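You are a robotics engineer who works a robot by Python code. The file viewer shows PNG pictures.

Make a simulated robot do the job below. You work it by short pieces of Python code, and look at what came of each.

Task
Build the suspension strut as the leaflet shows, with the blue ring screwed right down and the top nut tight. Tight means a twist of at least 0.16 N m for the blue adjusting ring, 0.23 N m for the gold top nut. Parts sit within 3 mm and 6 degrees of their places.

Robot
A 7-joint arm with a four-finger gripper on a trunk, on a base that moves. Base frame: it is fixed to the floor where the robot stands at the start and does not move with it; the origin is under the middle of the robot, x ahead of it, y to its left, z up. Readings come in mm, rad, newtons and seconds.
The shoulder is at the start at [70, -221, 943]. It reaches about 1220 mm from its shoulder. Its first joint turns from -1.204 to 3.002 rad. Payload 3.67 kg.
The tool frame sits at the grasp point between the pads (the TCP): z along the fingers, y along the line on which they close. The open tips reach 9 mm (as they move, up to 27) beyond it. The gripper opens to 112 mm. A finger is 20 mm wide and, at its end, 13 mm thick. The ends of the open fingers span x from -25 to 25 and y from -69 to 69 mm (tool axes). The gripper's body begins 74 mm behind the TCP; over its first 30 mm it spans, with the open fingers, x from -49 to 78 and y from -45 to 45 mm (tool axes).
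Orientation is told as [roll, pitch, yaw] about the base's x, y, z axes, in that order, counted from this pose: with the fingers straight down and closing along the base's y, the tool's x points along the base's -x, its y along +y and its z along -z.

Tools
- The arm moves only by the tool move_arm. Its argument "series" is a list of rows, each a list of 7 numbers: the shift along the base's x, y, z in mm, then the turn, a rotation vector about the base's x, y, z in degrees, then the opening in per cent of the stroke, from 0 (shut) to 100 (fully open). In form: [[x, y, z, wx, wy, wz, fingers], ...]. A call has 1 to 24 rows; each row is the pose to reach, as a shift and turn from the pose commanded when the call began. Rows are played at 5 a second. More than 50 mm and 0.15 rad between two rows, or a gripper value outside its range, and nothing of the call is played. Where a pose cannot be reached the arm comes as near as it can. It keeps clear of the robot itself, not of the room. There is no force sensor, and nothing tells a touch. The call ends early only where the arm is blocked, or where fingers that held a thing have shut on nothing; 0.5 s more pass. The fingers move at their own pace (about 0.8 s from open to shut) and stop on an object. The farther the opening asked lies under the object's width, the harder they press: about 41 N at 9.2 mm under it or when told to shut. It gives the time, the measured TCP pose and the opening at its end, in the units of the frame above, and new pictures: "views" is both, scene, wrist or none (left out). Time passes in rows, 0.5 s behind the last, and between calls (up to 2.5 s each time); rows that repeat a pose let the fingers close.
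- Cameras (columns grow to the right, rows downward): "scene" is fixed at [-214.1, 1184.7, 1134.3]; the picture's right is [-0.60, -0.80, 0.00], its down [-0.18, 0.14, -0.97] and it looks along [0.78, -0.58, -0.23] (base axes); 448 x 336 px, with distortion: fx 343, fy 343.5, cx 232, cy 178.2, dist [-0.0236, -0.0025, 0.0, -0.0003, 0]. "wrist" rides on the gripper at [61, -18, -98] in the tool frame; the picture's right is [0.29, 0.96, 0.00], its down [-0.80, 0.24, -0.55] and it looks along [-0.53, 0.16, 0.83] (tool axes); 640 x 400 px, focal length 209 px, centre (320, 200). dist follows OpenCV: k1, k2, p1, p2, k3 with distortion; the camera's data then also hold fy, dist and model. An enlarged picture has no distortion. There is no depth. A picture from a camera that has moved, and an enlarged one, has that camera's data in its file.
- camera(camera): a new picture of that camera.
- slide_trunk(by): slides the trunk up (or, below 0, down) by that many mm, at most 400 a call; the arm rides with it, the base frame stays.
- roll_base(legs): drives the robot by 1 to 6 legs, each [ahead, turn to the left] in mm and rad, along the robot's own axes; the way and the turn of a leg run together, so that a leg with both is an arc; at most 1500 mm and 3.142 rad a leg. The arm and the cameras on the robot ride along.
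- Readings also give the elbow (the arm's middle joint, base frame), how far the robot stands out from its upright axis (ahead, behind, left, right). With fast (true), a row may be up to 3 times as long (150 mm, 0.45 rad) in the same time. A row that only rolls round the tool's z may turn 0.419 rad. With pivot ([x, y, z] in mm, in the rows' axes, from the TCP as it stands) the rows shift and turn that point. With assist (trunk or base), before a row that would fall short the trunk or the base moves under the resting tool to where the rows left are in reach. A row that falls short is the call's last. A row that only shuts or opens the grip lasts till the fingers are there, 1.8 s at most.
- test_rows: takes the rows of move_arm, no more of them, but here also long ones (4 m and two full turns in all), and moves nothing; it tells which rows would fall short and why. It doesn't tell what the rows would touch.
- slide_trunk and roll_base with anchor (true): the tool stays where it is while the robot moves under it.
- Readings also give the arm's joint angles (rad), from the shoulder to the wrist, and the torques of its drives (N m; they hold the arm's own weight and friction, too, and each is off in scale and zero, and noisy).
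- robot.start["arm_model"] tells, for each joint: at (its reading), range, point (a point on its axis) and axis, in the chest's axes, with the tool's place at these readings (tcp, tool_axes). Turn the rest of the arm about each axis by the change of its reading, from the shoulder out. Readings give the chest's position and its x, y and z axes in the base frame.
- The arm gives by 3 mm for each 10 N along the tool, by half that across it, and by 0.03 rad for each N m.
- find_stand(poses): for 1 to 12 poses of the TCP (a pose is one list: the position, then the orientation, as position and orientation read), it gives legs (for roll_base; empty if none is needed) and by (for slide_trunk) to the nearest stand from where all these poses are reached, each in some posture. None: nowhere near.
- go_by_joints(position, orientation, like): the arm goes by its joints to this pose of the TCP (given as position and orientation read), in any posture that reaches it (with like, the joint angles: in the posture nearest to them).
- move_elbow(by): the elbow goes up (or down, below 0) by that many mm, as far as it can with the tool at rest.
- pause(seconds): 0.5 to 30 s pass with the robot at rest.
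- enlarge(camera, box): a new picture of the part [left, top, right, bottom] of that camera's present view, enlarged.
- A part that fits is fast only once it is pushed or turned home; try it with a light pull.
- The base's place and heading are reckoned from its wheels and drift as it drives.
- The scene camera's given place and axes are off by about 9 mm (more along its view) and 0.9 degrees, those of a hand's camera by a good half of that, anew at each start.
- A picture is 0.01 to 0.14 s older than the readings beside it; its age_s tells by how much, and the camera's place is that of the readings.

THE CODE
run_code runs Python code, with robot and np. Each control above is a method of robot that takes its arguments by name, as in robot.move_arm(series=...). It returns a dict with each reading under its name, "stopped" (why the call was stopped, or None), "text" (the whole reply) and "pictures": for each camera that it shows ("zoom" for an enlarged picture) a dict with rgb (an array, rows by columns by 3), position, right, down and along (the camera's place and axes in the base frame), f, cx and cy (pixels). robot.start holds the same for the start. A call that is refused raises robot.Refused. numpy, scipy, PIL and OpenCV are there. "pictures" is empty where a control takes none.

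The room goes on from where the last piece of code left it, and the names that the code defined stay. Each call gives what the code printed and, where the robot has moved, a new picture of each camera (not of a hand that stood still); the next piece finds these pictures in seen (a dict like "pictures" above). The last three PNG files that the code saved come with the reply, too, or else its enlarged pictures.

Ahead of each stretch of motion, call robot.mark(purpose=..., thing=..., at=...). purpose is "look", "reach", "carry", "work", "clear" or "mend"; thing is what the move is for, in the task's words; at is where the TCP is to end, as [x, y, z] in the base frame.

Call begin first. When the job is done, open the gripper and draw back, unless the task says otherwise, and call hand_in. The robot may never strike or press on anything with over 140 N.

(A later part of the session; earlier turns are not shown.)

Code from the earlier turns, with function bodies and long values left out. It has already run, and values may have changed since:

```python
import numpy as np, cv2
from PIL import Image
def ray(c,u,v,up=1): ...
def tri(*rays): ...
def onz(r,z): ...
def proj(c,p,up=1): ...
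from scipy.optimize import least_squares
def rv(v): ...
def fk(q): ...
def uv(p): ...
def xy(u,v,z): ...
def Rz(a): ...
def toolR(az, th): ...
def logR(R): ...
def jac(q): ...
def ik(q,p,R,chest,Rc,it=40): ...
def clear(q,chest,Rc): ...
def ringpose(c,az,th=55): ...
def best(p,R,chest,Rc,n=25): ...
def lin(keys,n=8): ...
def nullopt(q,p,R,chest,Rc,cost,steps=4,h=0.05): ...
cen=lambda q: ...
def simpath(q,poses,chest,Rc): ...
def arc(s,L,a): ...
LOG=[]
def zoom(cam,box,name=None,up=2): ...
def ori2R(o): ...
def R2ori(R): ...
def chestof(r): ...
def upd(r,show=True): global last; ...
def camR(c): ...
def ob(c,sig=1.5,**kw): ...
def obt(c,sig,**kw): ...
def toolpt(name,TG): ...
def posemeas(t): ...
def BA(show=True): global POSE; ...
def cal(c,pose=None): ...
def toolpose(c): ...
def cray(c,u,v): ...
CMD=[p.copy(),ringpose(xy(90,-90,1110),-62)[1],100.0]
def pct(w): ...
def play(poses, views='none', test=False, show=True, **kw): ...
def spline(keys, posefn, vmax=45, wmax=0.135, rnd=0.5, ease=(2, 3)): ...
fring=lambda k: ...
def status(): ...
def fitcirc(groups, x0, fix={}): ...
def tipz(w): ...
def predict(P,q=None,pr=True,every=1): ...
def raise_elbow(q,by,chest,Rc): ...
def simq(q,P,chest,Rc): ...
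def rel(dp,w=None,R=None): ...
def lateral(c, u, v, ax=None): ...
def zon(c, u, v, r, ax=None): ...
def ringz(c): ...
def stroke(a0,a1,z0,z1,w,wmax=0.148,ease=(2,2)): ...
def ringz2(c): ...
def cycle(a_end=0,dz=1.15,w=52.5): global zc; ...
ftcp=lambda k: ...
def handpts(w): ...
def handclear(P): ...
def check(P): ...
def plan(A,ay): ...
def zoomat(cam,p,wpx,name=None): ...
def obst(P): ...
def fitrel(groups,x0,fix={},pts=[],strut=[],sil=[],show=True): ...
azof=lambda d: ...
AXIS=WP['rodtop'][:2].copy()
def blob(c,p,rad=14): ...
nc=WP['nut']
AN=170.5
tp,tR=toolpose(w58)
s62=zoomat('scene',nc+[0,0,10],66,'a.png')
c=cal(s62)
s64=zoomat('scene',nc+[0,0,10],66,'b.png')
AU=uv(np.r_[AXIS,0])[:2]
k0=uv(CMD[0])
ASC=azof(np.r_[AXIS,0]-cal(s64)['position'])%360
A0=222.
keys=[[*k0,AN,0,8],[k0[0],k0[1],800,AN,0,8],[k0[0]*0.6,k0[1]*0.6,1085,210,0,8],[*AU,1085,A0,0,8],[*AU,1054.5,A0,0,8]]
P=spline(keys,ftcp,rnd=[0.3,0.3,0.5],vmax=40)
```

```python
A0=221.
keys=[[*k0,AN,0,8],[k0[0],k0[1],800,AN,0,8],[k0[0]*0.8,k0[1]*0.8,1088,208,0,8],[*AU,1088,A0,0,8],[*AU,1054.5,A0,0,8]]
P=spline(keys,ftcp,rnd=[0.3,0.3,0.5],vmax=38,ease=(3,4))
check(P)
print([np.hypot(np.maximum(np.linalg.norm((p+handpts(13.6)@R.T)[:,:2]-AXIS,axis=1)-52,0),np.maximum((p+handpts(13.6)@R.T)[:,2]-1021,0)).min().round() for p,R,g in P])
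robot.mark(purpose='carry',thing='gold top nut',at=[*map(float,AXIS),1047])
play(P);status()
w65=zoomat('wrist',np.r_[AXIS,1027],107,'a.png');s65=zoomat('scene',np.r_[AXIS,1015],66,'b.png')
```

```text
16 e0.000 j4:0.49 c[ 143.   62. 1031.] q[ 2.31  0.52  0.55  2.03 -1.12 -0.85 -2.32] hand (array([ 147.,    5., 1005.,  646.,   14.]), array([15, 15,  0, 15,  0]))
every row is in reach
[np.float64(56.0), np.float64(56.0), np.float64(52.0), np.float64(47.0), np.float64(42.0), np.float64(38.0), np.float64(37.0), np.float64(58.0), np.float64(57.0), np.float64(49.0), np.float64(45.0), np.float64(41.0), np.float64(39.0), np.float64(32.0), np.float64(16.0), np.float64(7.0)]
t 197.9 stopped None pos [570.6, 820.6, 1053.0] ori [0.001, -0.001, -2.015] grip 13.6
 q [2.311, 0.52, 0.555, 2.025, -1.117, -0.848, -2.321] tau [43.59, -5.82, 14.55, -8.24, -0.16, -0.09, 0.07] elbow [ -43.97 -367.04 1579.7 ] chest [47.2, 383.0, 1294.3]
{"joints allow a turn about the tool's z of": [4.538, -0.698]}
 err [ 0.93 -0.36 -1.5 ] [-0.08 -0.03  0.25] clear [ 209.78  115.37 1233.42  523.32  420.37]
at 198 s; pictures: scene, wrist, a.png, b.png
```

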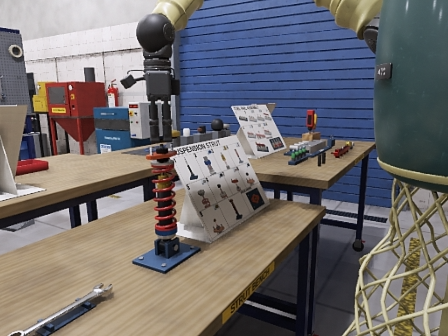

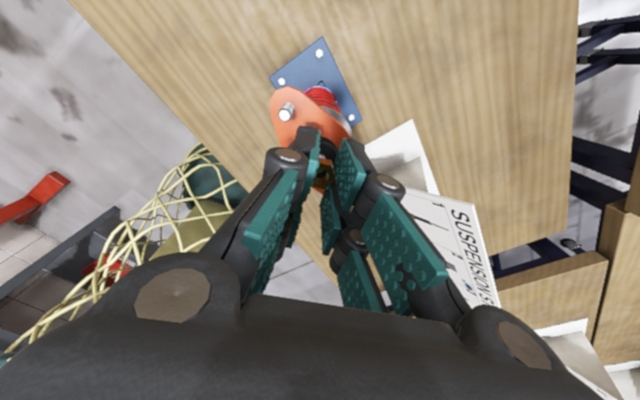

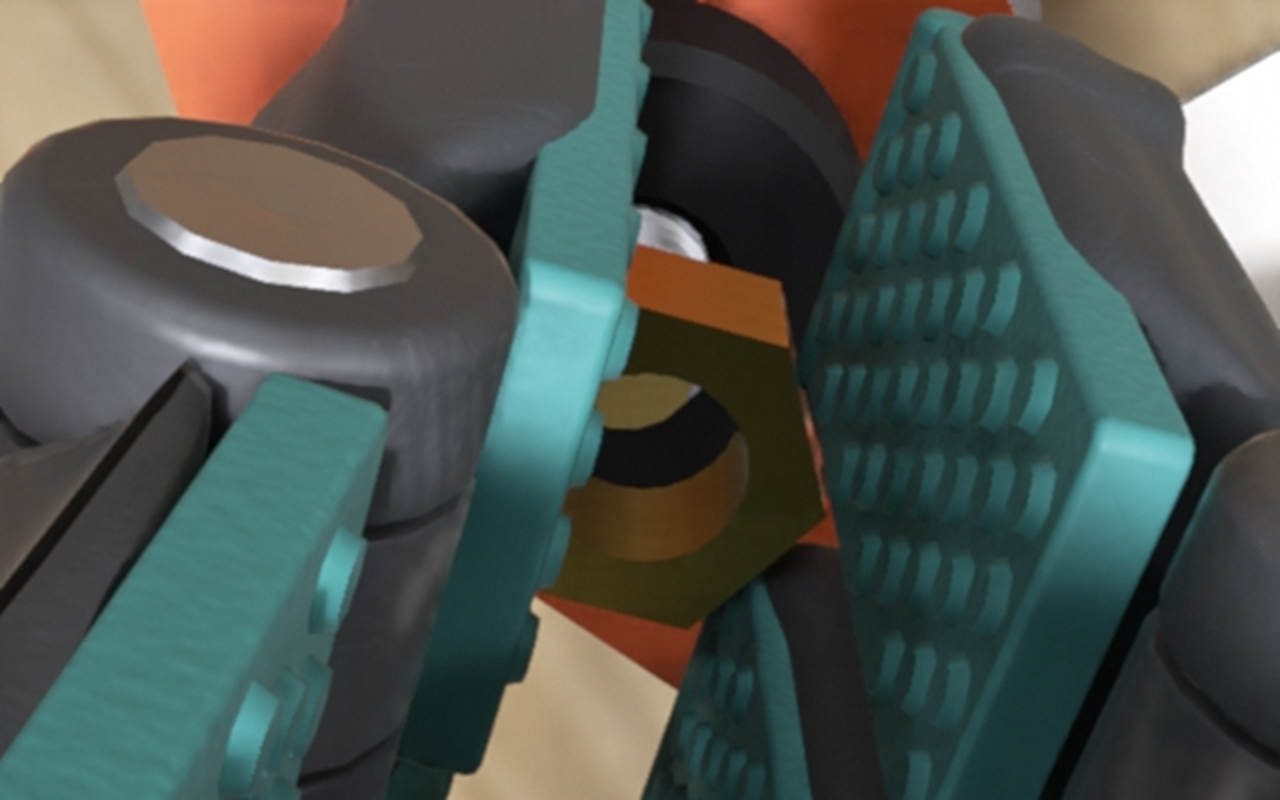

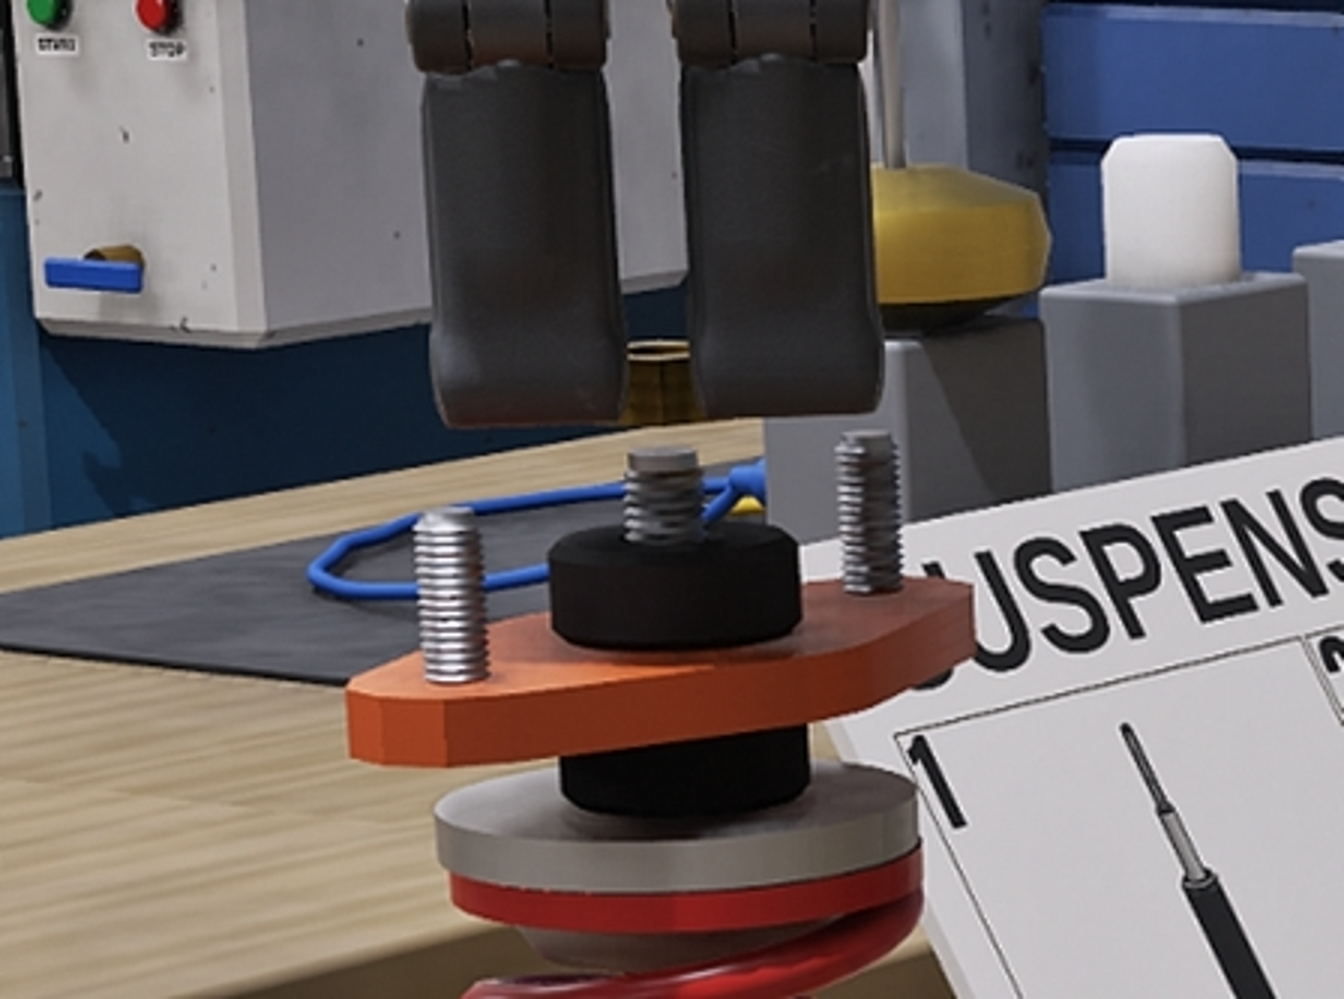

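```python
top=[(612,380),(648,374),(690,382),(725,408),(747,455),(740,503),(710,540),(670,558),(630,561),(590,549),(572,532)]
cor=[(789,347),(824,516),(691,628)]
bot=[(598,476),(640,488),(680,482),(715,461),(738,432)]
tip=[(604,427),(635,430),(665,421),(688,400),(694,387)]
print('hole',lateral(s65,660,349,AXIS),'corner',lateral(s65,661,362,AXIS),zon(s65,661,362,9.8),zon(s65,663,425,9.8),'tip',lateral(s65,662,451,AXIS))
print('fingers',lateral(s65,432,370,AXIS),lateral(s65,884,362,AXIS),zon(s65,663,422,15))
zt=zon(s65,661,362,9.8)
d=fitrel([(w65,top,'zt','r'),(w65,cor,'zt','R'),(w65,bot,'zb','r'),(w65,[(780,280)],'zb','R')],dict(x=AXIS[0],y=AXIS[1],zt=zt,zb=zt-8,r=5.3,R=9.9),fix=dict(zt=zt),strut=[(w65,tip,1021.0,4.0)])
print(np.array([d['x'],d['y']])-AXIS, 'in tool',d['R'].T@(np.array([d['x'],d['y'],zt])-d['tcp']))
w66=zoom('wrist',[250,30,380,135],'a.png')
im=Image.fromarray(s65['rgb']).crop((190,100,260,190)).resize((70*12,90*12),Image.BICUBIC);Image.fromarray(np.clip((np.array(im)/255.)**0.6*255,0,255).astype('uint8')).save('b.png')
```

```text
hole [   0.31 1033.54] corner [   0.34 1031.97] 1033.13 1025.61 tip [  -0.12 1021.22]
fingers [ -26.55 1031.97] [  26.81 1031.22] 1026.62
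{'x': 570.55, 'y': 820.56, 'zb': 1024.9, 'r': 5.32, 'R': 9.77} sd [0.08 0.07 0.13 0.04 0.07] pose [ 0.49 -0.18  0.07  0.02  0.18 -0.  ] rms 0.71 tcp-cmd [ 0.74 -0.5  -1.75]
[ 0.88 -0.4 ] in tool [ 0.16  0.1  19.62]
at 198 s; pictures: a.png, b.png
```

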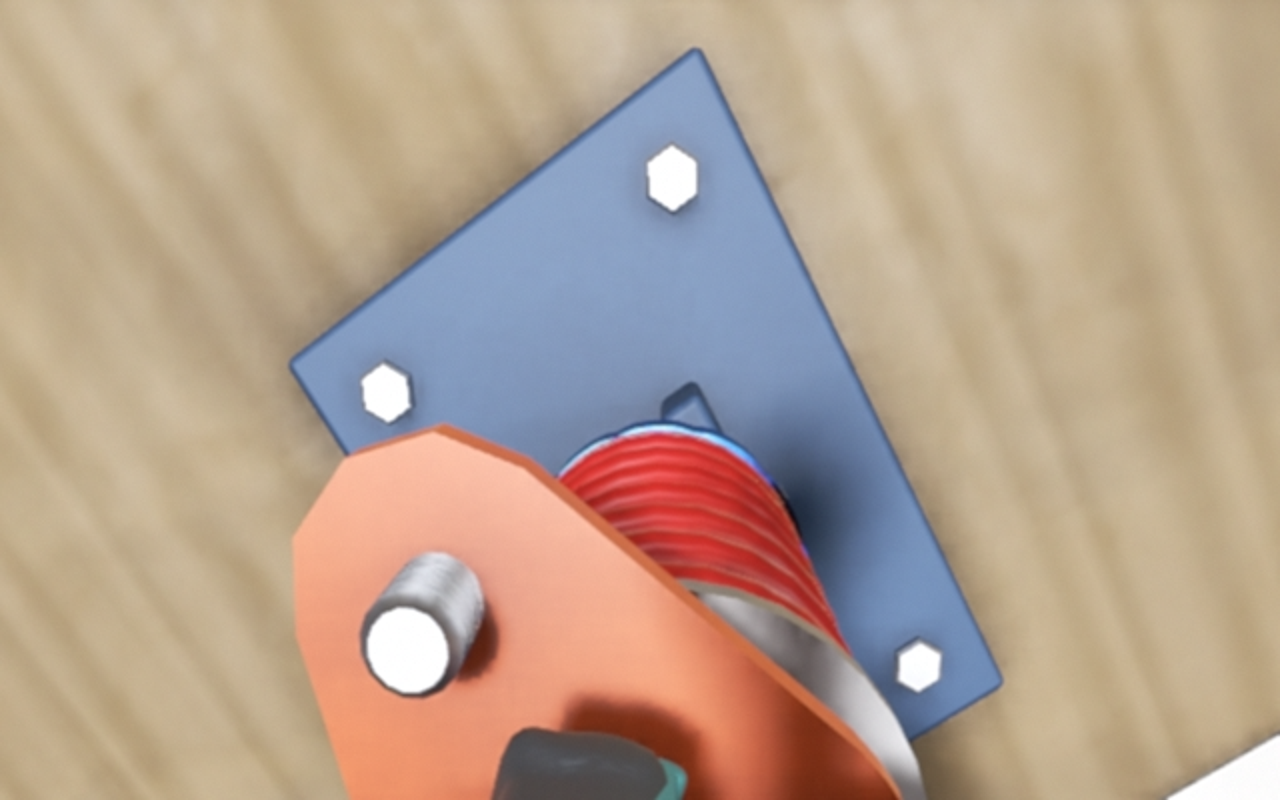

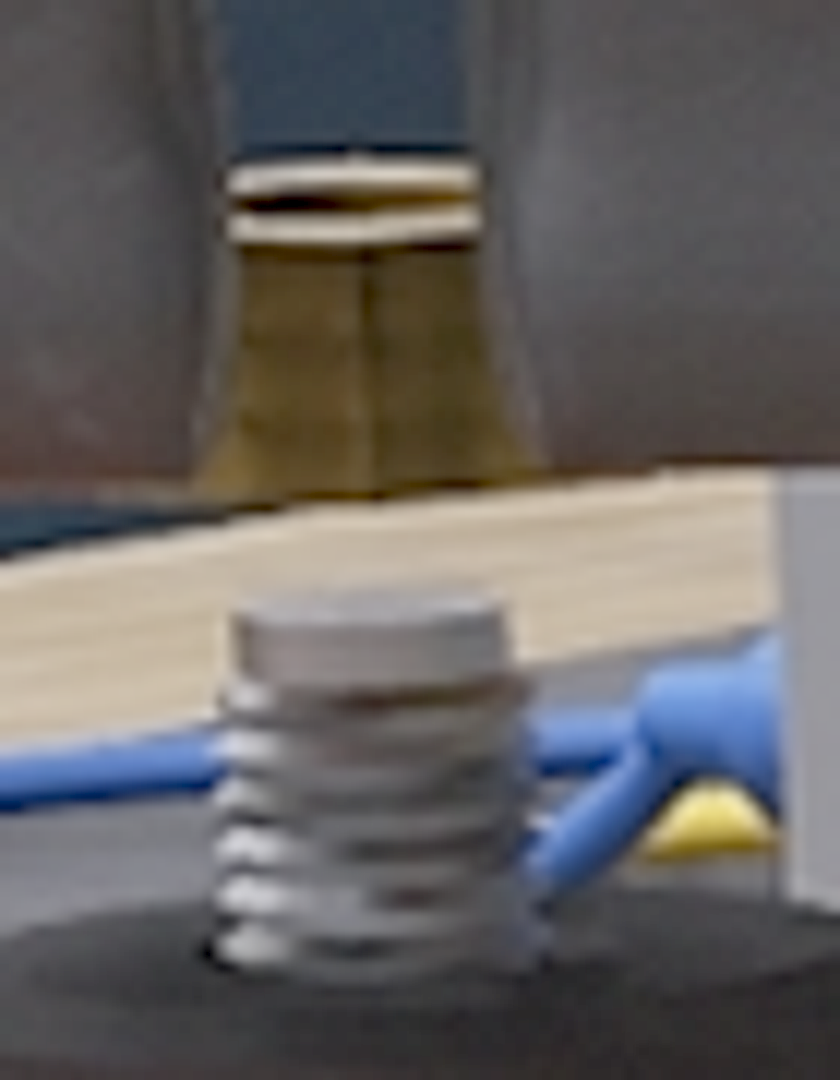

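```python
Ls=[L for L in LOG if 'cmd' in L]
E=np.array([np.array(L['position'])-L['cmd'][0] for L in Ls])
for i,L in enumerate(Ls):
    print(L['t'],(L['cmd'][0]-Ls[i-1]['cmd'][0]).round(1),np.degrees(np.linalg.norm(logR(L['cmd'][1]@Ls[i-1]['cmd'][1].T))).round(),'err',E[i].round(1),np.degrees(logR(ori2R(L['orientation'])@L['cmd'][1].T)).round(2),L['joint torques'][6],L['grip_width'],round(L['cmd'][2]*1.12,1))
print(E.mean(0),E.std(0),[np.corrcoef(E[1:,j],E[:-1,j])[0,1] for j in range(3)])
```

```text
23.2 [ 349.9 -211.  -138. ] 92.0 err [-2.1 -0.4  0.8] [0.19 0.08 0.17] 0.14 90.8 90.0
27.0 [  -3.3   -1.6 -136.5] 0.0 err [ 0.2  0.7 -0.9] [ 0.2  -0.01  0.13] 0.05 76.2 76.0
28.5 [  0.9  -0.9 -21.6] 0.0 err [-0.1  0.3  0.4] [0.05 0.11 0.24] 0.0 56.3 48.0
33.8 [-221.9  148.4  350.6] 145.0 err [ 0.1  0.5 -1.9] [-0.   -0.    0.14] 0.09 55.8 48.0
37.3 [-130.1   63.1  -36.5] 97.0 err [-0.  -0.3 -0.2] [0.08 0.15 0.01] 0.03 55.8 48.0
40.0 [   0.1   -0.2 -229. ] 0.0 err [0.5 0.6 0.4] [ 0.08  0.15 -0.05] 0.11 55.8 48.0
41.0 [ 0.   0.  -5.5] 0.0 err [-0.6  1.1  1.1] [ 0.02  0.13 -0.14] 0.14 55.8 48.0
45.9 [ 8.4  3.8 -1.3] 180.0 err [ 1.2  0.7 -0.5] [0.27 0.12 0.11] 0.15 55.8 48.0
51.3 [-8.6 -3.7 -1.4] 180.0 err [ 0.5 -0.2 -0.1] [-0.15 -0.07  0.11] 0.12 67.9 68.0
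56.7 [ 8.6  3.7 -1.2] 180.0 err [0.4 0.5 1.1] [ 0.08  0.23 -0.16] 0.23 56.1 52.5
62.2 [-8.6 -3.7  0. ] 180.0 err [ 1.1  0.6 -1.1] [-0.08  0.02 -0.04] 0.05 68.5 68.0
67.5 [ 8.6  3.7 -1.1] 180.0 err [-0.   0.6  0.7] [0.19 0.15 0.09] 0.28 55.9 52.5
72.9 [-8.6 -3.7  0. ] 180.0 err [-0.1 -1.  -0.3] [-0.17 -0.02 -0.01] 0.08 67.8 68.0
78.2 [ 8.6  3.7 -1.1] 180.0 err [1.6 0.2 1. ] [0.17 0.27 0.1 ] 0.16 56.0 52.5
83.7 [-8.6 -3.7  0.3] 180.0 err [-0.6 -0.8  1.5] [-0.03  0.23 -0.14] 0.21 67.6 68.0
89.1 [ 8.6  3.7 -1. ] 180.0 err [0.4 0.1 0.9] [-0.03  0.31  0.11] 0.28 55.9 52.5
94.6 [-8.  -4.7  0. ] 166.0 err [ 1.4  0.5 -1.2] [ 0.05 -0.11 -0.07] 0.14 67.8 68.0
100.2 [ 8.   4.7 -0.9] 166.0 err [1.2 0.5 1.1] [0.13 0.19 0.14] 0.07 57.9 52.5
104.3 [-7.2  1.8  0. ] 105.0 err [-0.2  1.1 -0.1] [-0.09  0.01 -0.34] 0.15 68.1 68.0
106.7 [3.6 1.  0. ] 47.0 err [-0.1 -0.1  0.7] [-0.07  0.34 -0.01] 0.2 57.7 52.5
108.1 [ 1.5 -0.5  0. ] 20.0 err [1.  2.4 0.2] [0.51 0.1  0.8 ] 0.46 57.3 49.0
108.7 [0. 0. 0.] 0.0 err [ 0.1 -0.7  0.9] [-0.15 -0.03 -0.02] 0.11 72.4 72.0
114.0 [  39.7 -527.   -32.2] 78.0 err [ 0.8 -0.8  1. ] [-0.06  0.11 -0.09] 0.15 45.8 44.0
117.5 [ 17.8 -95.   -6. ] 110.0 err [ 0.8 -1.  -0.5] [-0.01  0.31  0.15] 0.15 39.5 40.0
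118.9 [ -0.6   1.2 -18.5] 0.0 err [ 0.5 -1.  -0.3] [-0.21 -0.09  0.09] 0.11 23.3 19.0
125.5 [-59.  616.9 306.5] 41.0 err [ 0.5  0.7 -1.5] [ 0.13 -0.13 -0.17] 0.17 23.3 19.0
127.3 [ -1.   -0.4 -69. ] 0.0 err [ 1.2  0.8 -0.8] [ 0.1  -0.18 -0.17] 0.11 23.3 19.0
128.6 [ -0.1  -0.2 -48. ] 0.0 err [ 0.2  0.4 -0.8] [ 0.16 -0.2  -0.29] 0.14 23.3 19.0
129.3 [0. 0. 0.] 0.0 err [ 0.4 -0.5 -0.6] [ 0.05 -0.15  0.17] -0.01 39.6 40.0
133.3 [259.7 -99.3 -38. ] 0.0 err [ 0.3  0.8 -0.6] [ 0.1   0.21 -0.  ] 0.09 74.6 74.0
134.7 [  0.9  -0.6 -24. ] 0.0 err [0.6 0.3 0.3] [-0.23  0.05 -0.  ] -0.02 54.9 48.0
138.7 [-259.5  100.5  307. ] 0.0 err [0.3 0.7 0. ] [-0.03  0.08 -0.06] 0.12 54.9 48.0
141.5 [   0.8   -1.1 -222.2] 0.0 err [-0.1  0.2  1.1] [-0.03  0.08 -0.06] 0.12 54.9 48.0
142.1 [0. 0. 0.] 0.0 err [-0.6  1.4  1.1] [-0.08  0.36  0.06] 0.18 71.9 72.0
145.6 [-193.5  132.1 -210.8] 0.0 err [1.  1.2 1.4] [-0.05 -0.1  -0.12] 0.12 71.9 74.0
147.3 [ -1.   -0.1 -19.1] 0.0 err [ 1.  -0.2  1.4] [-0.15 -0.05 -0.12] 0.05 56.6 51.0
150.9 [ 193.7 -130.8  305.1] 0.0 err [-1.  -0.2 -0.7] [-0.15 -0.05 -0.12] 0.08 56.6 51.0
152.0 [ 1.2  1.6 -7.5] 0.0 err [ 0.5 -0.6 -0.3] [-0.15  0.07 -0.06] 0.05 56.6 51.0
153.4 [ -0.2  -0.3 -56.2] 0.0 err [ 0.2 -0.6  1. ] [-0.15  0.07 -0.06] 0.17 56.6 51.0
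154.2 [0. 0. 0.] 0.0 err [-0.2  0.4 -0.8] [-0.05  0.02 -0.06] 0.09 72.2 72.0
157.9 [ -25.3 -404.2 -225.3] 0.0 err [-0.9  0.3 -1. ] [-0.05  0.02 -0.06] 0.05 45.0 44.0
159.3 [  0.6  -1.  -19.7] 0.0 err [ 0.1  1.5 -1.2] [-0.11  0.18 -0.06] 0.16 28.1 23.0
163.2 [ 24.3 404.3 303.8] 0.0 err [ 1.4  1.2 -0.5] [-0.11  0.18 -0.06] 0.18 28.1 23.0
164.3 [-1.7 -1.5 -8. ] 0.0 err [ 0.7  0.4 -0.8] [0.05 0.1  0.05] 0.1 28.1 23.0
165.5 [  0.4   0.5 -38.9] 0.0 err [0.6 0.2 0.7] [-0.05  0.15  0.05] 0.05 28.1 23.0
166.1 [0. 0. 0.] 0.0 err [ 0.3 -1.4  1.5] [-0.05  0.15  0.05] 0.11 44.0 44.0
169.2 [-140.2  -20.5 -227.2] 41.0 err [-2.  -0.7 -0.4] [-0.17  0.24 -0.21] 0.15 66.4 68.0
171.1 [  1.5   0.7 -33.5] 0.0 err [-0.3 -0.2  0.4] [-0.02  0.18 -0.21] 0.15 50.9 44.0
174.5 [139.7  20.4 307. ] 1.0 err [2.  1.6 1.2] [-0.03 -0.08 -0.05] 0.08 50.9 44.0
175.7 [ -0.8  -0.6 -10.9] 0.0 err [-0.4 -0.3 -0.2] [ 0.01 -0.18 -0.05] 0.06 50.9 44.0
177.0 [  0.3   0.7 -25.8] 0.0 err [ 0.  -0.2  1.4] [-0.03 -0.08 -0.11] 0.12 50.9 44.0
177.5 [0. 0. 0.] 0.0 err [-0.1 -0.   0.1] [-0.03 -0.08 -0.11] 0.11 64.3 64.0
181.3 [ 304.3   11.5 -246.9] 0.0 err [-0.7  1.4 -1.5] [-0.17  0.11  0.2 ] 0.14 45.2 44.0
182.6 [  0.3  -0.6 -19.3] 0.0 err [ 0.6  0.3 -0.6] [ 0.28 -0.07  0.2 ] 0.18 27.7 23.0
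186.5 [-304.1  -11.   303.8] 0.0 err [ 1.  -1.  -0.2] [ 0.17 -0.11  0.2 ] 0.08 27.7 23.0
187.3 [-0.2 -0.3 -7.7] 0.0 err [ 0.6  0.5 -1.4] [ 0.28 -0.07  0.2 ] 0.05 27.7 23.0
188.2 [ -0.2  -0.2 -18.9] 0.0 err [-1.   0.   0.5] [ 0.17 -0.11  0.2 ] 0.1 27.7 23.0
189.0 [0. 0. 0.] 0.0 err [ 0.2 -0.5 -0. ] [ 0.17 -0.11  0.2 ] 0.12 39.6 40.0
192.3 [  63.2  156.3 -261.9] 81.0 err [-0.8  0.8  1. ] [-0.22 -0.05 -0.02] 0.14 30.9 30.0
193.4 [ -0.6   0.  -19.4] 0.0 err [-0.1  0.4  0.1] [-0.11 -0.03 -0.02] 0.13 26.4 26.0
194.2 [0. 0. 0.] 0.0 err [-0.3 -0.8 -1.4] [-0.11 -0.03 -0.02] 0.1 13.6 8.0
197.9 [ -62.2 -155.8  305.9] 50.0 err [ 0.9 -0.4 -1.5] [-0.08 -0.03  0.25] 0.07 13.6 8.0
[0.22 0.2  0.03] [0.77 0.76 0.92] [np.float64(-0.024007824700017916), np.float64(0.1130608105342486), np.float64(0.1561263277776592)]
at 198 s; pictures: none, as the robot has not moved
```

```python
P=[rel([-0.2,0,-3.5]),rel([-0.2,0,-5.8]),rel([-0.2,0,-7.4]),rel([-0.2,0,-8.5])]
play(P);status()
w67=zoomat('wrist',np.r_[AXIS,1021],107,'a.png');s67=zoomat('scene',np.r_[AXIS,1015],66,'b.png')
def crop(s,name,box=(190,100,260,190),k=12):
    im=Image.fromarray(s['rgb']).crop(box).resize(((box[2]-box[0])*k,(box[3]-box[1])*k),Image.BICUBIC);Image.fromarray(np.clip((np.array(im)/255.)**0.6*255,0,255).astype('uint8')).save(name)
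crop(s67,'c.png')
```

```text
t 198.9 stopped None pos [569.3, 821.2, 1044.1] ori [-0.001, 0.001, -2.015] grip 13.6
 q [2.302, 0.517, 0.548, 2.028, -1.129, -0.833, -2.313] tau [42.9, -6.06, 13.69, -7.46, 0.09, -0.69, 0.06] elbow [ -42.06 -365.9  1579.3 ] chest [47.0, 383.3, 1294.3]
{"joints allow a turn about the tool's z of": [4.538, -0.698]}
 err [-0.17  0.24 -1.9 ] [0.08 0.03 0.25] clear [ 203.33  107.13 1232.71  523.57  412.13]
at 199 s; pictures: scene, wrist, a.png, b.png, c.png
```

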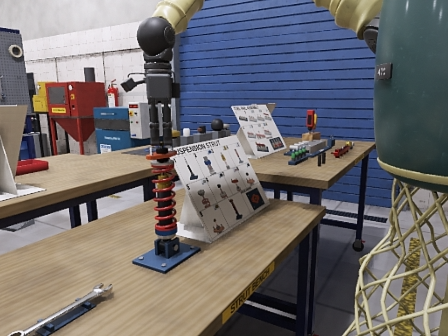

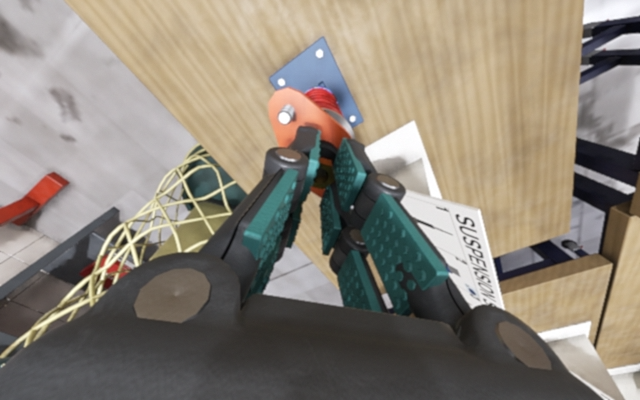

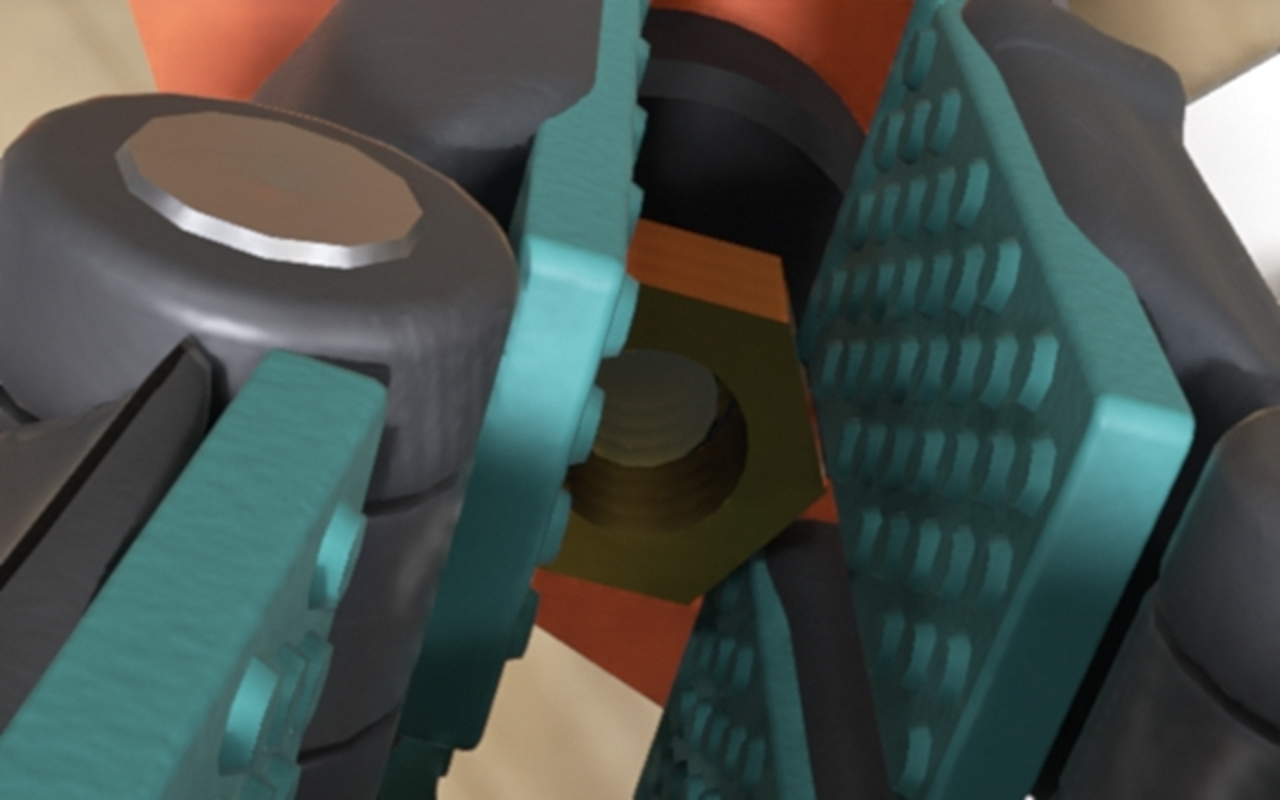

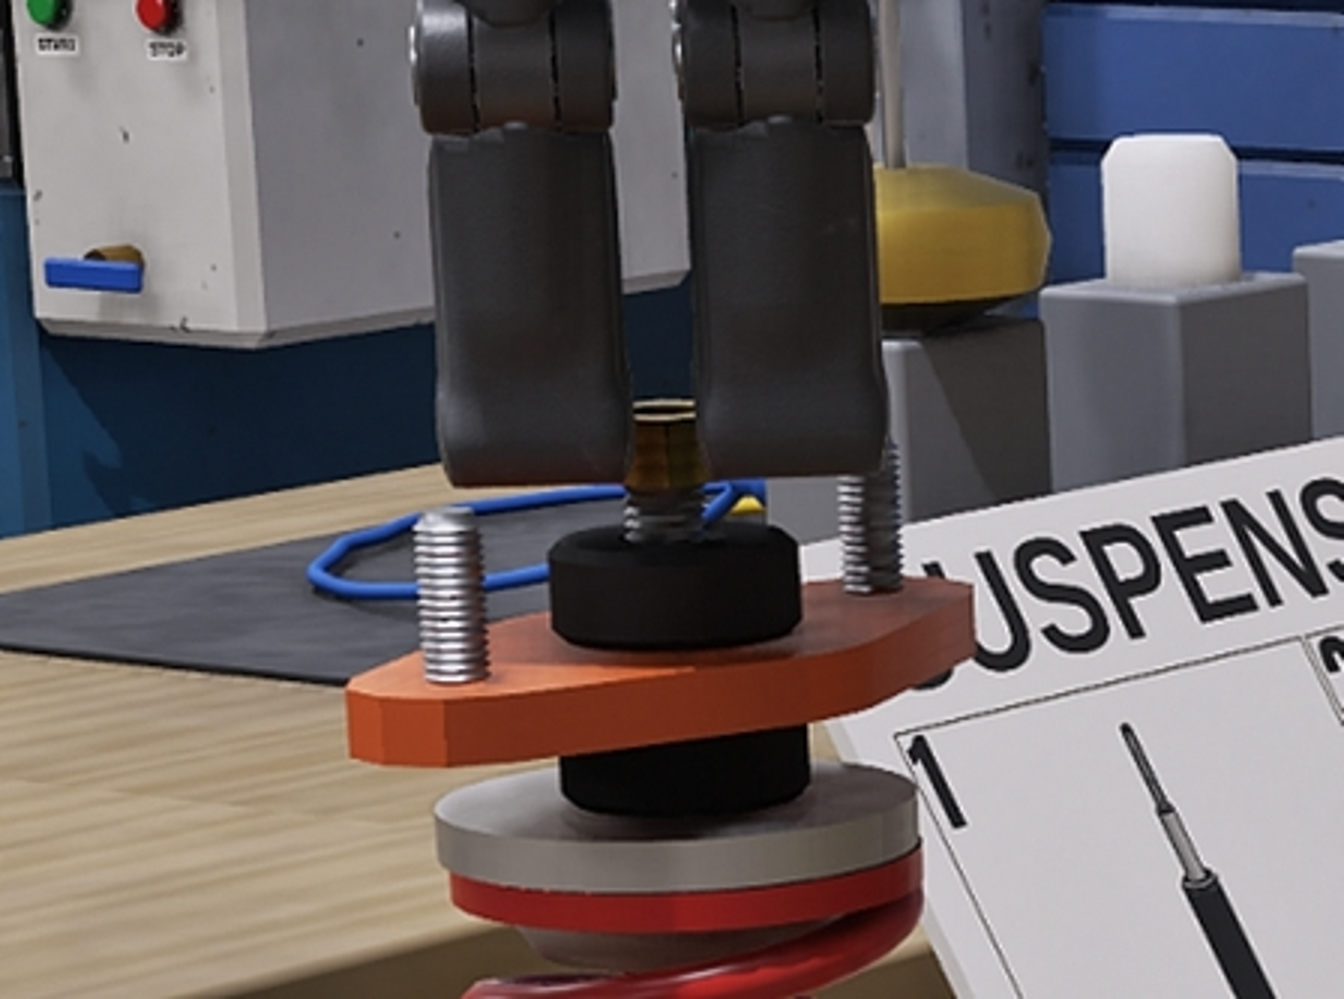

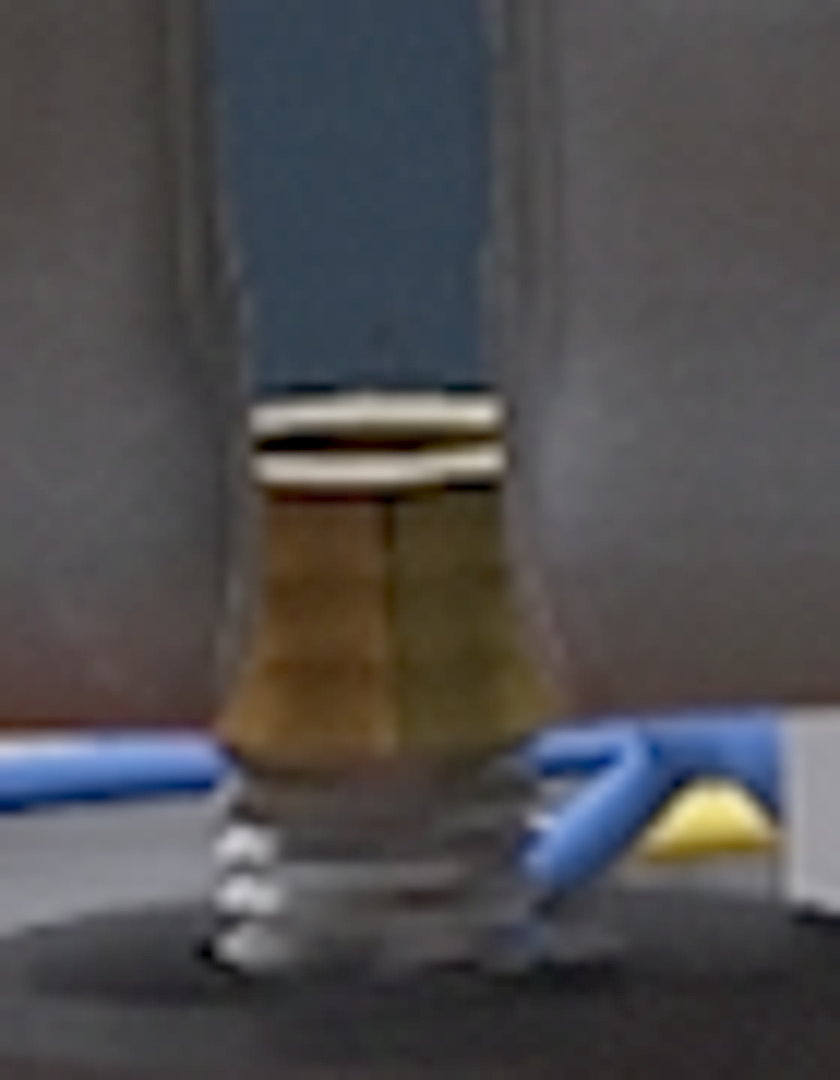

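```python
st=onz(ray(cal(w66,(d['tcp'],d['R'])),407,650,2),1019.0);print('stud',st,np.linalg.norm(st[:2]-AXIS),azof(st-np.r_[AXIS,1019]))
print('nut top',lateral(s67,665,409,AXIS),zon(s67,666,422,9.8))
NX=CMD[0][:2].copy()
def turn(a0,a1,z0,z1,w,wmax=0.31,ease=(3,3)):
    return spline([[a0,z0,w],[a1,z1,w]],lambda k:(np.r_[NX,k[1]],toolR(k[0],0)),wmax=wmax,ease=ease)
A1=-110.
P=turn(A0,A1,1045.6,1044.0,8)
check(P)
robot.mark(purpose='work',thing='gold top nut',at=[*map(float,NX),1044])
play(P);status()
w68=zoomat('wrist',np.r_[AXIS,1021],107,'a.png');s68=zoomat('scene',np.r_[AXIS,1015],66,'b.png');crop(s68,'c.png')
```

```text
stud [ 555.42  855.77 1019.  ] 37.61744674944102 88.95375080145935
nut top [   0.51 1026.28] 1025.95
21 e0.000 j2:0.00 c[ 202.  104. 1231.] q[ 2.46 -0.4  -0.19  2.02  0.81 -0.61  1.86] hand (array([ 132.,    1., 1185.,  641.,  297.]), array([18,  2,  1,  9, 20]))
would fall short: row 12, 13, 14, 15, 16, 17, 18, 19 (row 12: joint 7 at its end (1 is at the shoulder); short by 0.0 mm and 2.077 rad; another posture of the arm reaches the last pose; with assist the robot looks for a place from which the rows are in reach)
t 203.5 stopped None pos [569.0, 821.0, 1043.4] ori [-0.001, 0.003, -1.513] grip 13.6
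 q [2.48, -0.248, -0.072, 2.026, 0.517, -0.504, 2.1] tau [40.79, 7.36, -4.18, -10.97, -0.16, -0.1, 0.03] elbow [-254.55  -67.74 1669.2 ] chest [46.3, 384.3, 1293.9]
{"joints allow a turn about the tool's z of": [0.0, -6.283]}
 err [-0.47  0.04 -0.6 ] [0.17 0.07 0.01] clear [ 201.93  104.77 1230.56  524.02  409.77]
at 204 s; pictures: scene, wrist, a.png, b.png, c.png
```

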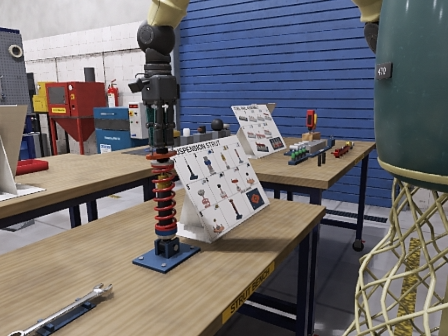

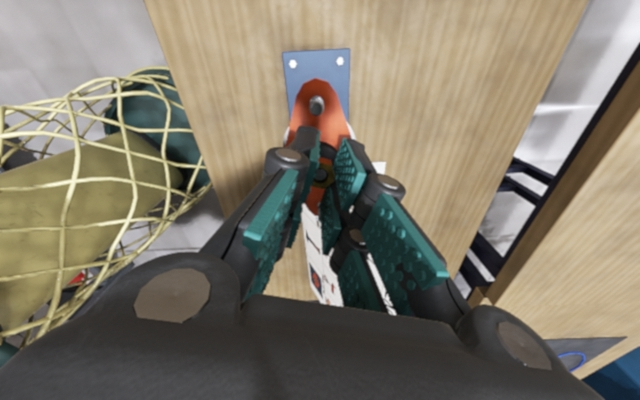

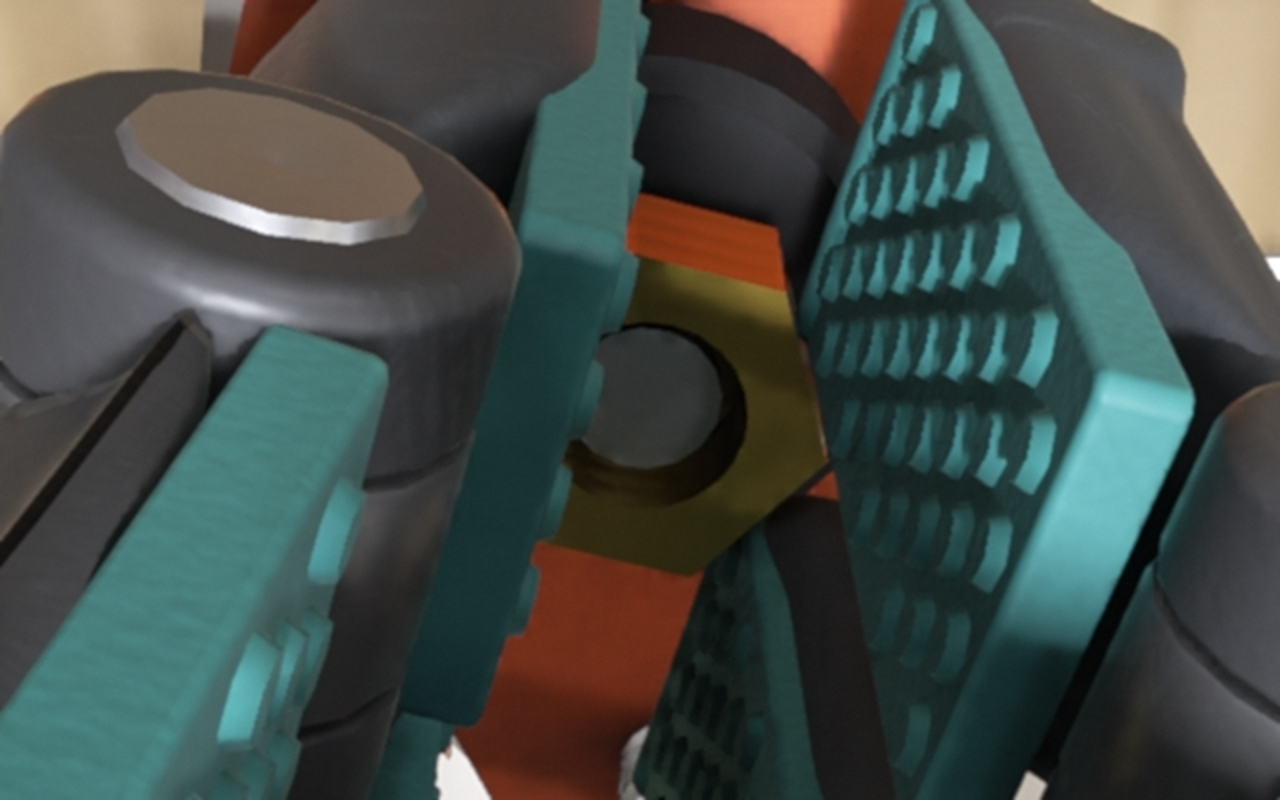

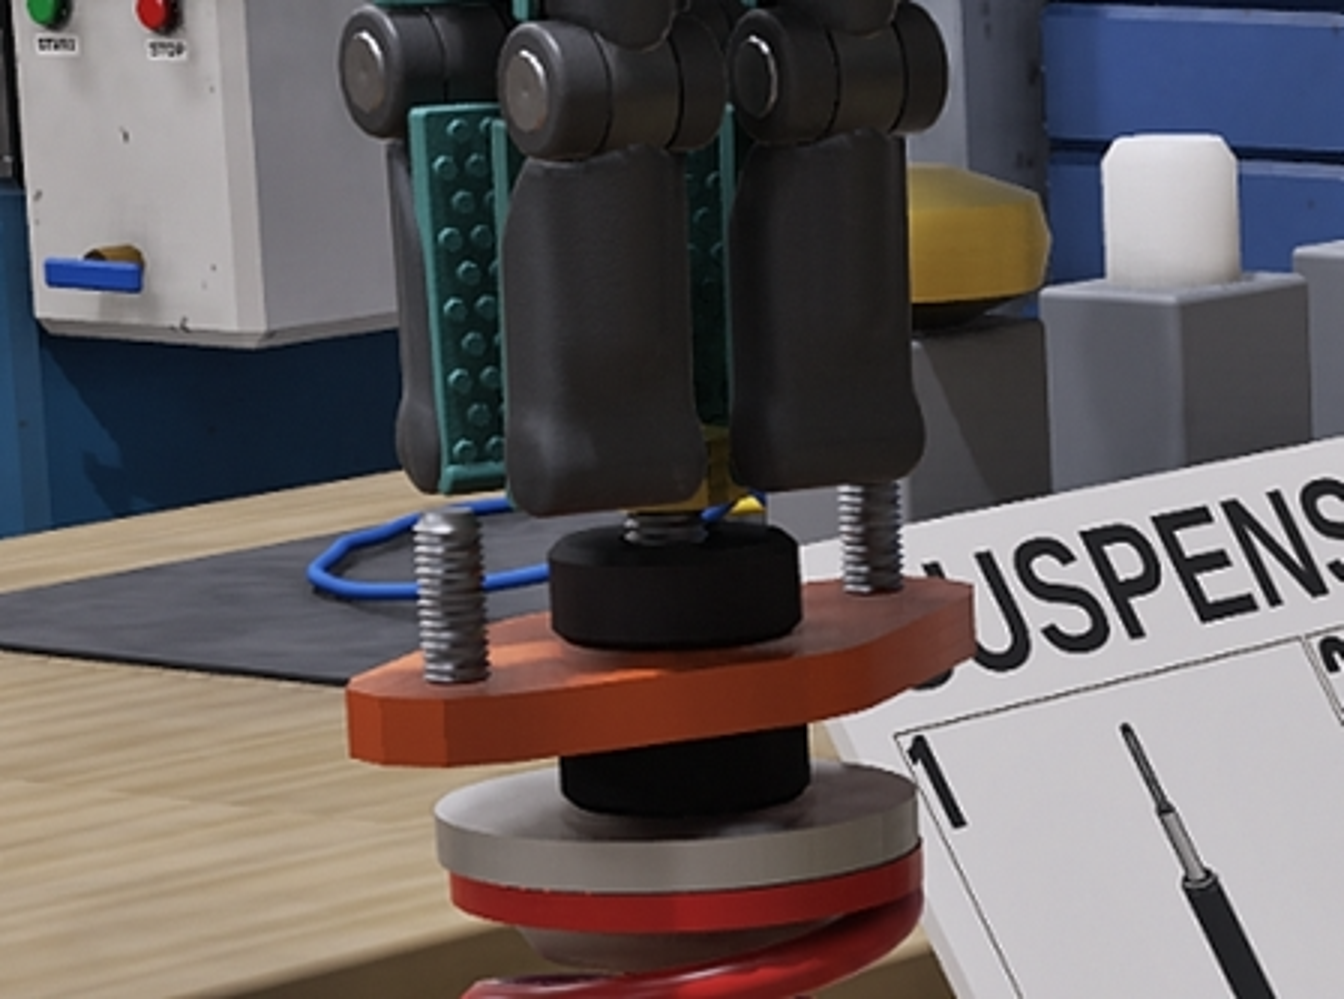

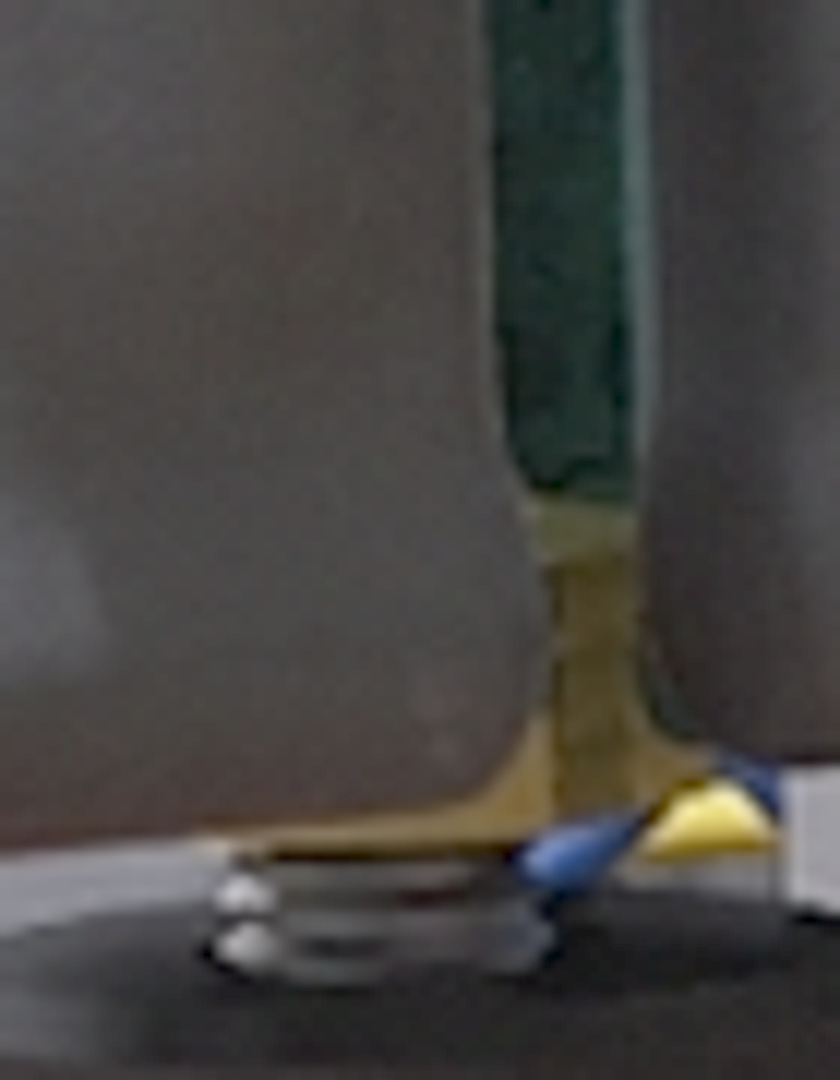

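```python
print('top',zon(s68,708,441,9.8),'bot',zon(s68,709,510,9.8),zon(s68,665,512,8.5))
print('prev top',zon(s67,666,422,9.8),'bot',zon(s67,667,488,9.8))
print('bush top',zon(s68,664,545,4.8))
def nutz(w,tipc,cors):
    # nut-top height from the rod tip's centre and the nut's visible corners
    T=onz(cray(w,*tipc),1021.0)
    def res(x): return [np.linalg.norm(onz(cray(w,*p),x[0])[:2]-T[:2])-x[1] for p in cors]+[(x[1]-9.82)*1]
    s=least_squares(res,[1022,9.8]);tp,tR=toolpose(w)
    print('ztop',s.x.round(2),s.fun.round(2),'az',[round(azof(onz(cray(w,*p),s.x[0])-T)%60,1) for p in cors],'T-axis',T[:2]-AXIS,'tip in tool',tR.T@(T-tp))
nutz(w67,(641,396),[(789,323),(824,492),(691,604)])
nutz(w68,(645,397),[(787,293),(826,461),(695,575)])
```

```text
top 1023.31 bot 1015.03 1014.99
prev top 1025.95 bot 1018.04
bush top 1010.48
ztop [1026.42    9.77] [-0.02 -0.03  0.   -0.05] az [np.float64(9.7), np.float64(10.8), np.float64(12.9)] T-axis [-1.08  0.29] tip in tool [ 0.88 -0.3  23.74]
ztop [1023.19    9.78] [-0.   -0.05  0.02 -0.04] az [np.float64(40.3), np.float64(40.7), np.float64(42.0)] T-axis [-0.43 -0.44] tip in tool [ 0.25  0.08 22.24]
at 204 s; pictures: none, as the robot has not moved
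```

```python
AZ=[A1]
def rollkeys(keys,wmax=0.31,ease=(3,3),rnd=0.5,vmax=4.):
    # keys [az,z,w]; gives rows of the same form
    out=[]
    def fn(k):
        out.append(np.array(k));return (np.r_[NX,k[1]],toolR(k[0],0))
    P=spline(keys,fn,wmax=wmax,ease=ease,rnd=rnd,vmax=vmax)
    return out[-len(P):]
def rollplay(ks,test=False):
    rows=[[*map(float,np.r_[NX,k[1]]-CMD[0]),0.,0.,float(k[0]-AZ[0]),pct(k[2])] for k in ks]
    assert len(rows)<=24,len(rows)
    if test: t=robot.test_rows(series=rows)['text'];print(len(rows),t);return t.startswith('every')
    r=robot.move_arm(series=rows);upd(r)
    k=ks[-1];CMD[:]=[np.r_[NX,k[1]],toolR(k[0],0),pct(k[2])];AZ[0]=float(k[0]);LOG[-1]['cmd']=[CMD[0].copy(),CMD[1].copy(),CMD[2]]
    print({k:r[k] for k in set(r)-set(robot.start)});status()
    if r['stopped']: print(r['text']);raise RuntimeError('stopped')
def prof(n,e=3):
    i=np.arange(n);v=np.minimum(1,np.minimum((i+1)/e,(n-i)/e));return np.cumsum(v)/v.sum()
def back(a0,a1,z0,zup,z1,w=25,n=20):
    a=a0+(a1-a0)*prof(n)
    z=np.full(n,zup,float);z[0]=z0+(zup-z0)*0.5;z[1]=z0+(zup-z0)*0.9;z[-1]=zup+(z1-zup)*0.3
    return [[a0,z0,w]]+[[x,y,w] for x,y in zip(a,z)]+[[a1,zup+(z1-zup)*0.75,w],[a1,z1,w]]
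B=back(A1,250,CMD[0][2],1052,1043.5)
print(np.round(B,1).T);rollplay(B,True)
```

```text
[[-110.  -103.3  -90.   -70.   -50.   -30.   -10.    10.    30.    50.
    70.    90.   110.   130.   150.   170.   190.   210.   230.   243.3
   250.   250.   250. ]
 [1044.  1048.  1051.2 1052.  1052.  1052.  1052.  1052.  1052.  1052.
  1052.  1052.  1052.  1052.  1052.  1052.  1052.  1052.  1052.  1052.
  1049.4 1045.6 1043.5]
 [  25.    25.    25.    25.    25.    25.    25.    25.    25.    25.
    25.    25.    25.    25.    25.    25.    25.    25.    25.    25.
    25.    25.    25. ]]
23 every row is in reach
at 204 s; pictures: scene, wrist
```

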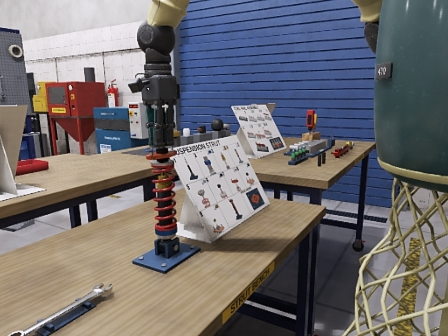

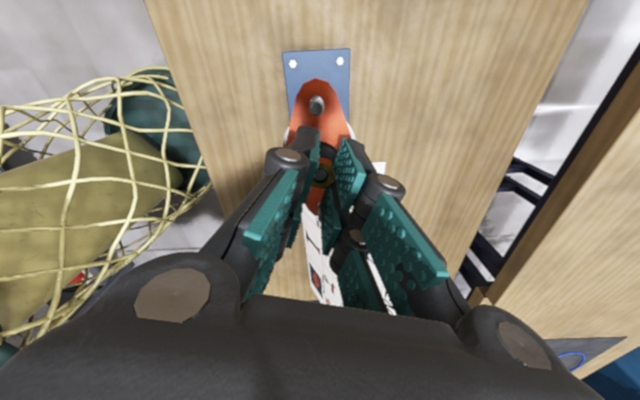

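```python
B=back(A1,250,CMD[0][2],1052,1044)
robot.mark(purpose='reach',thing='gold top nut',at=[*map(float,NX),1044])
rollplay(B)
w69=zoomat('wrist',np.r_[AXIS,1021],107,'a.png');s69=zoomat('scene',np.r_[AXIS,1015],66,'b.png');crop(s69,'c.png')
```

```text
Traceback (most recent call last):
  File "code101", line 3, in <module>
    rollplay(B)
    ~~~~~~~~^^^
  File "code100", line 13, in rollplay
    r=robot.move_arm(series=rows);upd(r)
Refused: row 3 steps farther than a row can; nothing moved
at 204 s; pictures: scene, wrist
```

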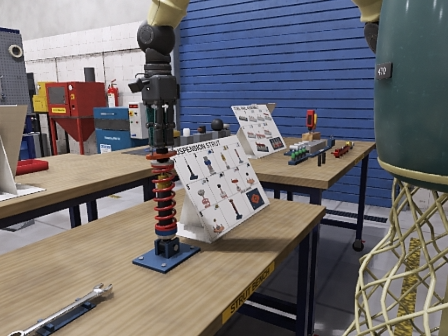

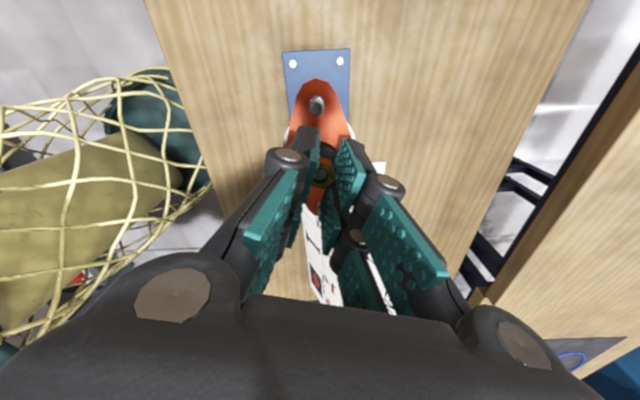

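```python
def back(a0,a1,z0,zup,z1,w=25):
    n=int(np.ceil((a1-a0-20)/21.5))+1
    v=np.ones(n);v[0]=v[-1]=0.7
    a=a0+12+(a1-a0-20)*np.cumsum(v)/v.sum()
    return [[a0,z0,w],[a0+4,z0+(zup-z0)*0.55,w],[a0+12,zup,w]]+[[x,zup,w] for x in a]+[[a1,zup+(z1-zup)*0.3,w],[a1,zup+(z1-zup)*0.75,w],[a1,z1,w]]
B=back(A1,250,CMD[0][2],1052,1044)
assert rollplay(B,True)
robot.mark(purpose='reach',thing='gold top nut',at=[*map(float,NX),1044])
rollplay(B)
w69=zoomat('wrist',np.r_[AXIS,1021],107,'a.png');s69=zoomat('scene',np.r_[AXIS,1015],66,'b.png');crop(s69,'c.png')
```

```text
23 every row is in reach
t 208.6 stopped None pos [569.4, 820.4, 1044.2] ori [0.003, -0.001, -1.512] grip 25.0
 q [2.168, 0.66, 0.75, 2.026, -1.292, -1.016, -2.73] tau [42.68, -7.36, 17.58, -6.79, -0.13, -0.14, 0.13] elbow [  -9.14 -416.12 1510.  ] chest [48.3, 383.2, 1293.2]
{"joints allow a turn about the tool's z of": [6.283, -0.175]}
 err [-0.07 -0.56  0.2 ] [-0.05 -0.17  0.07] clear [ 201.02  105.08 1231.04  520.89  410.07]
at 209 s; pictures: scene, wrist, a.png, b.png, c.png
```

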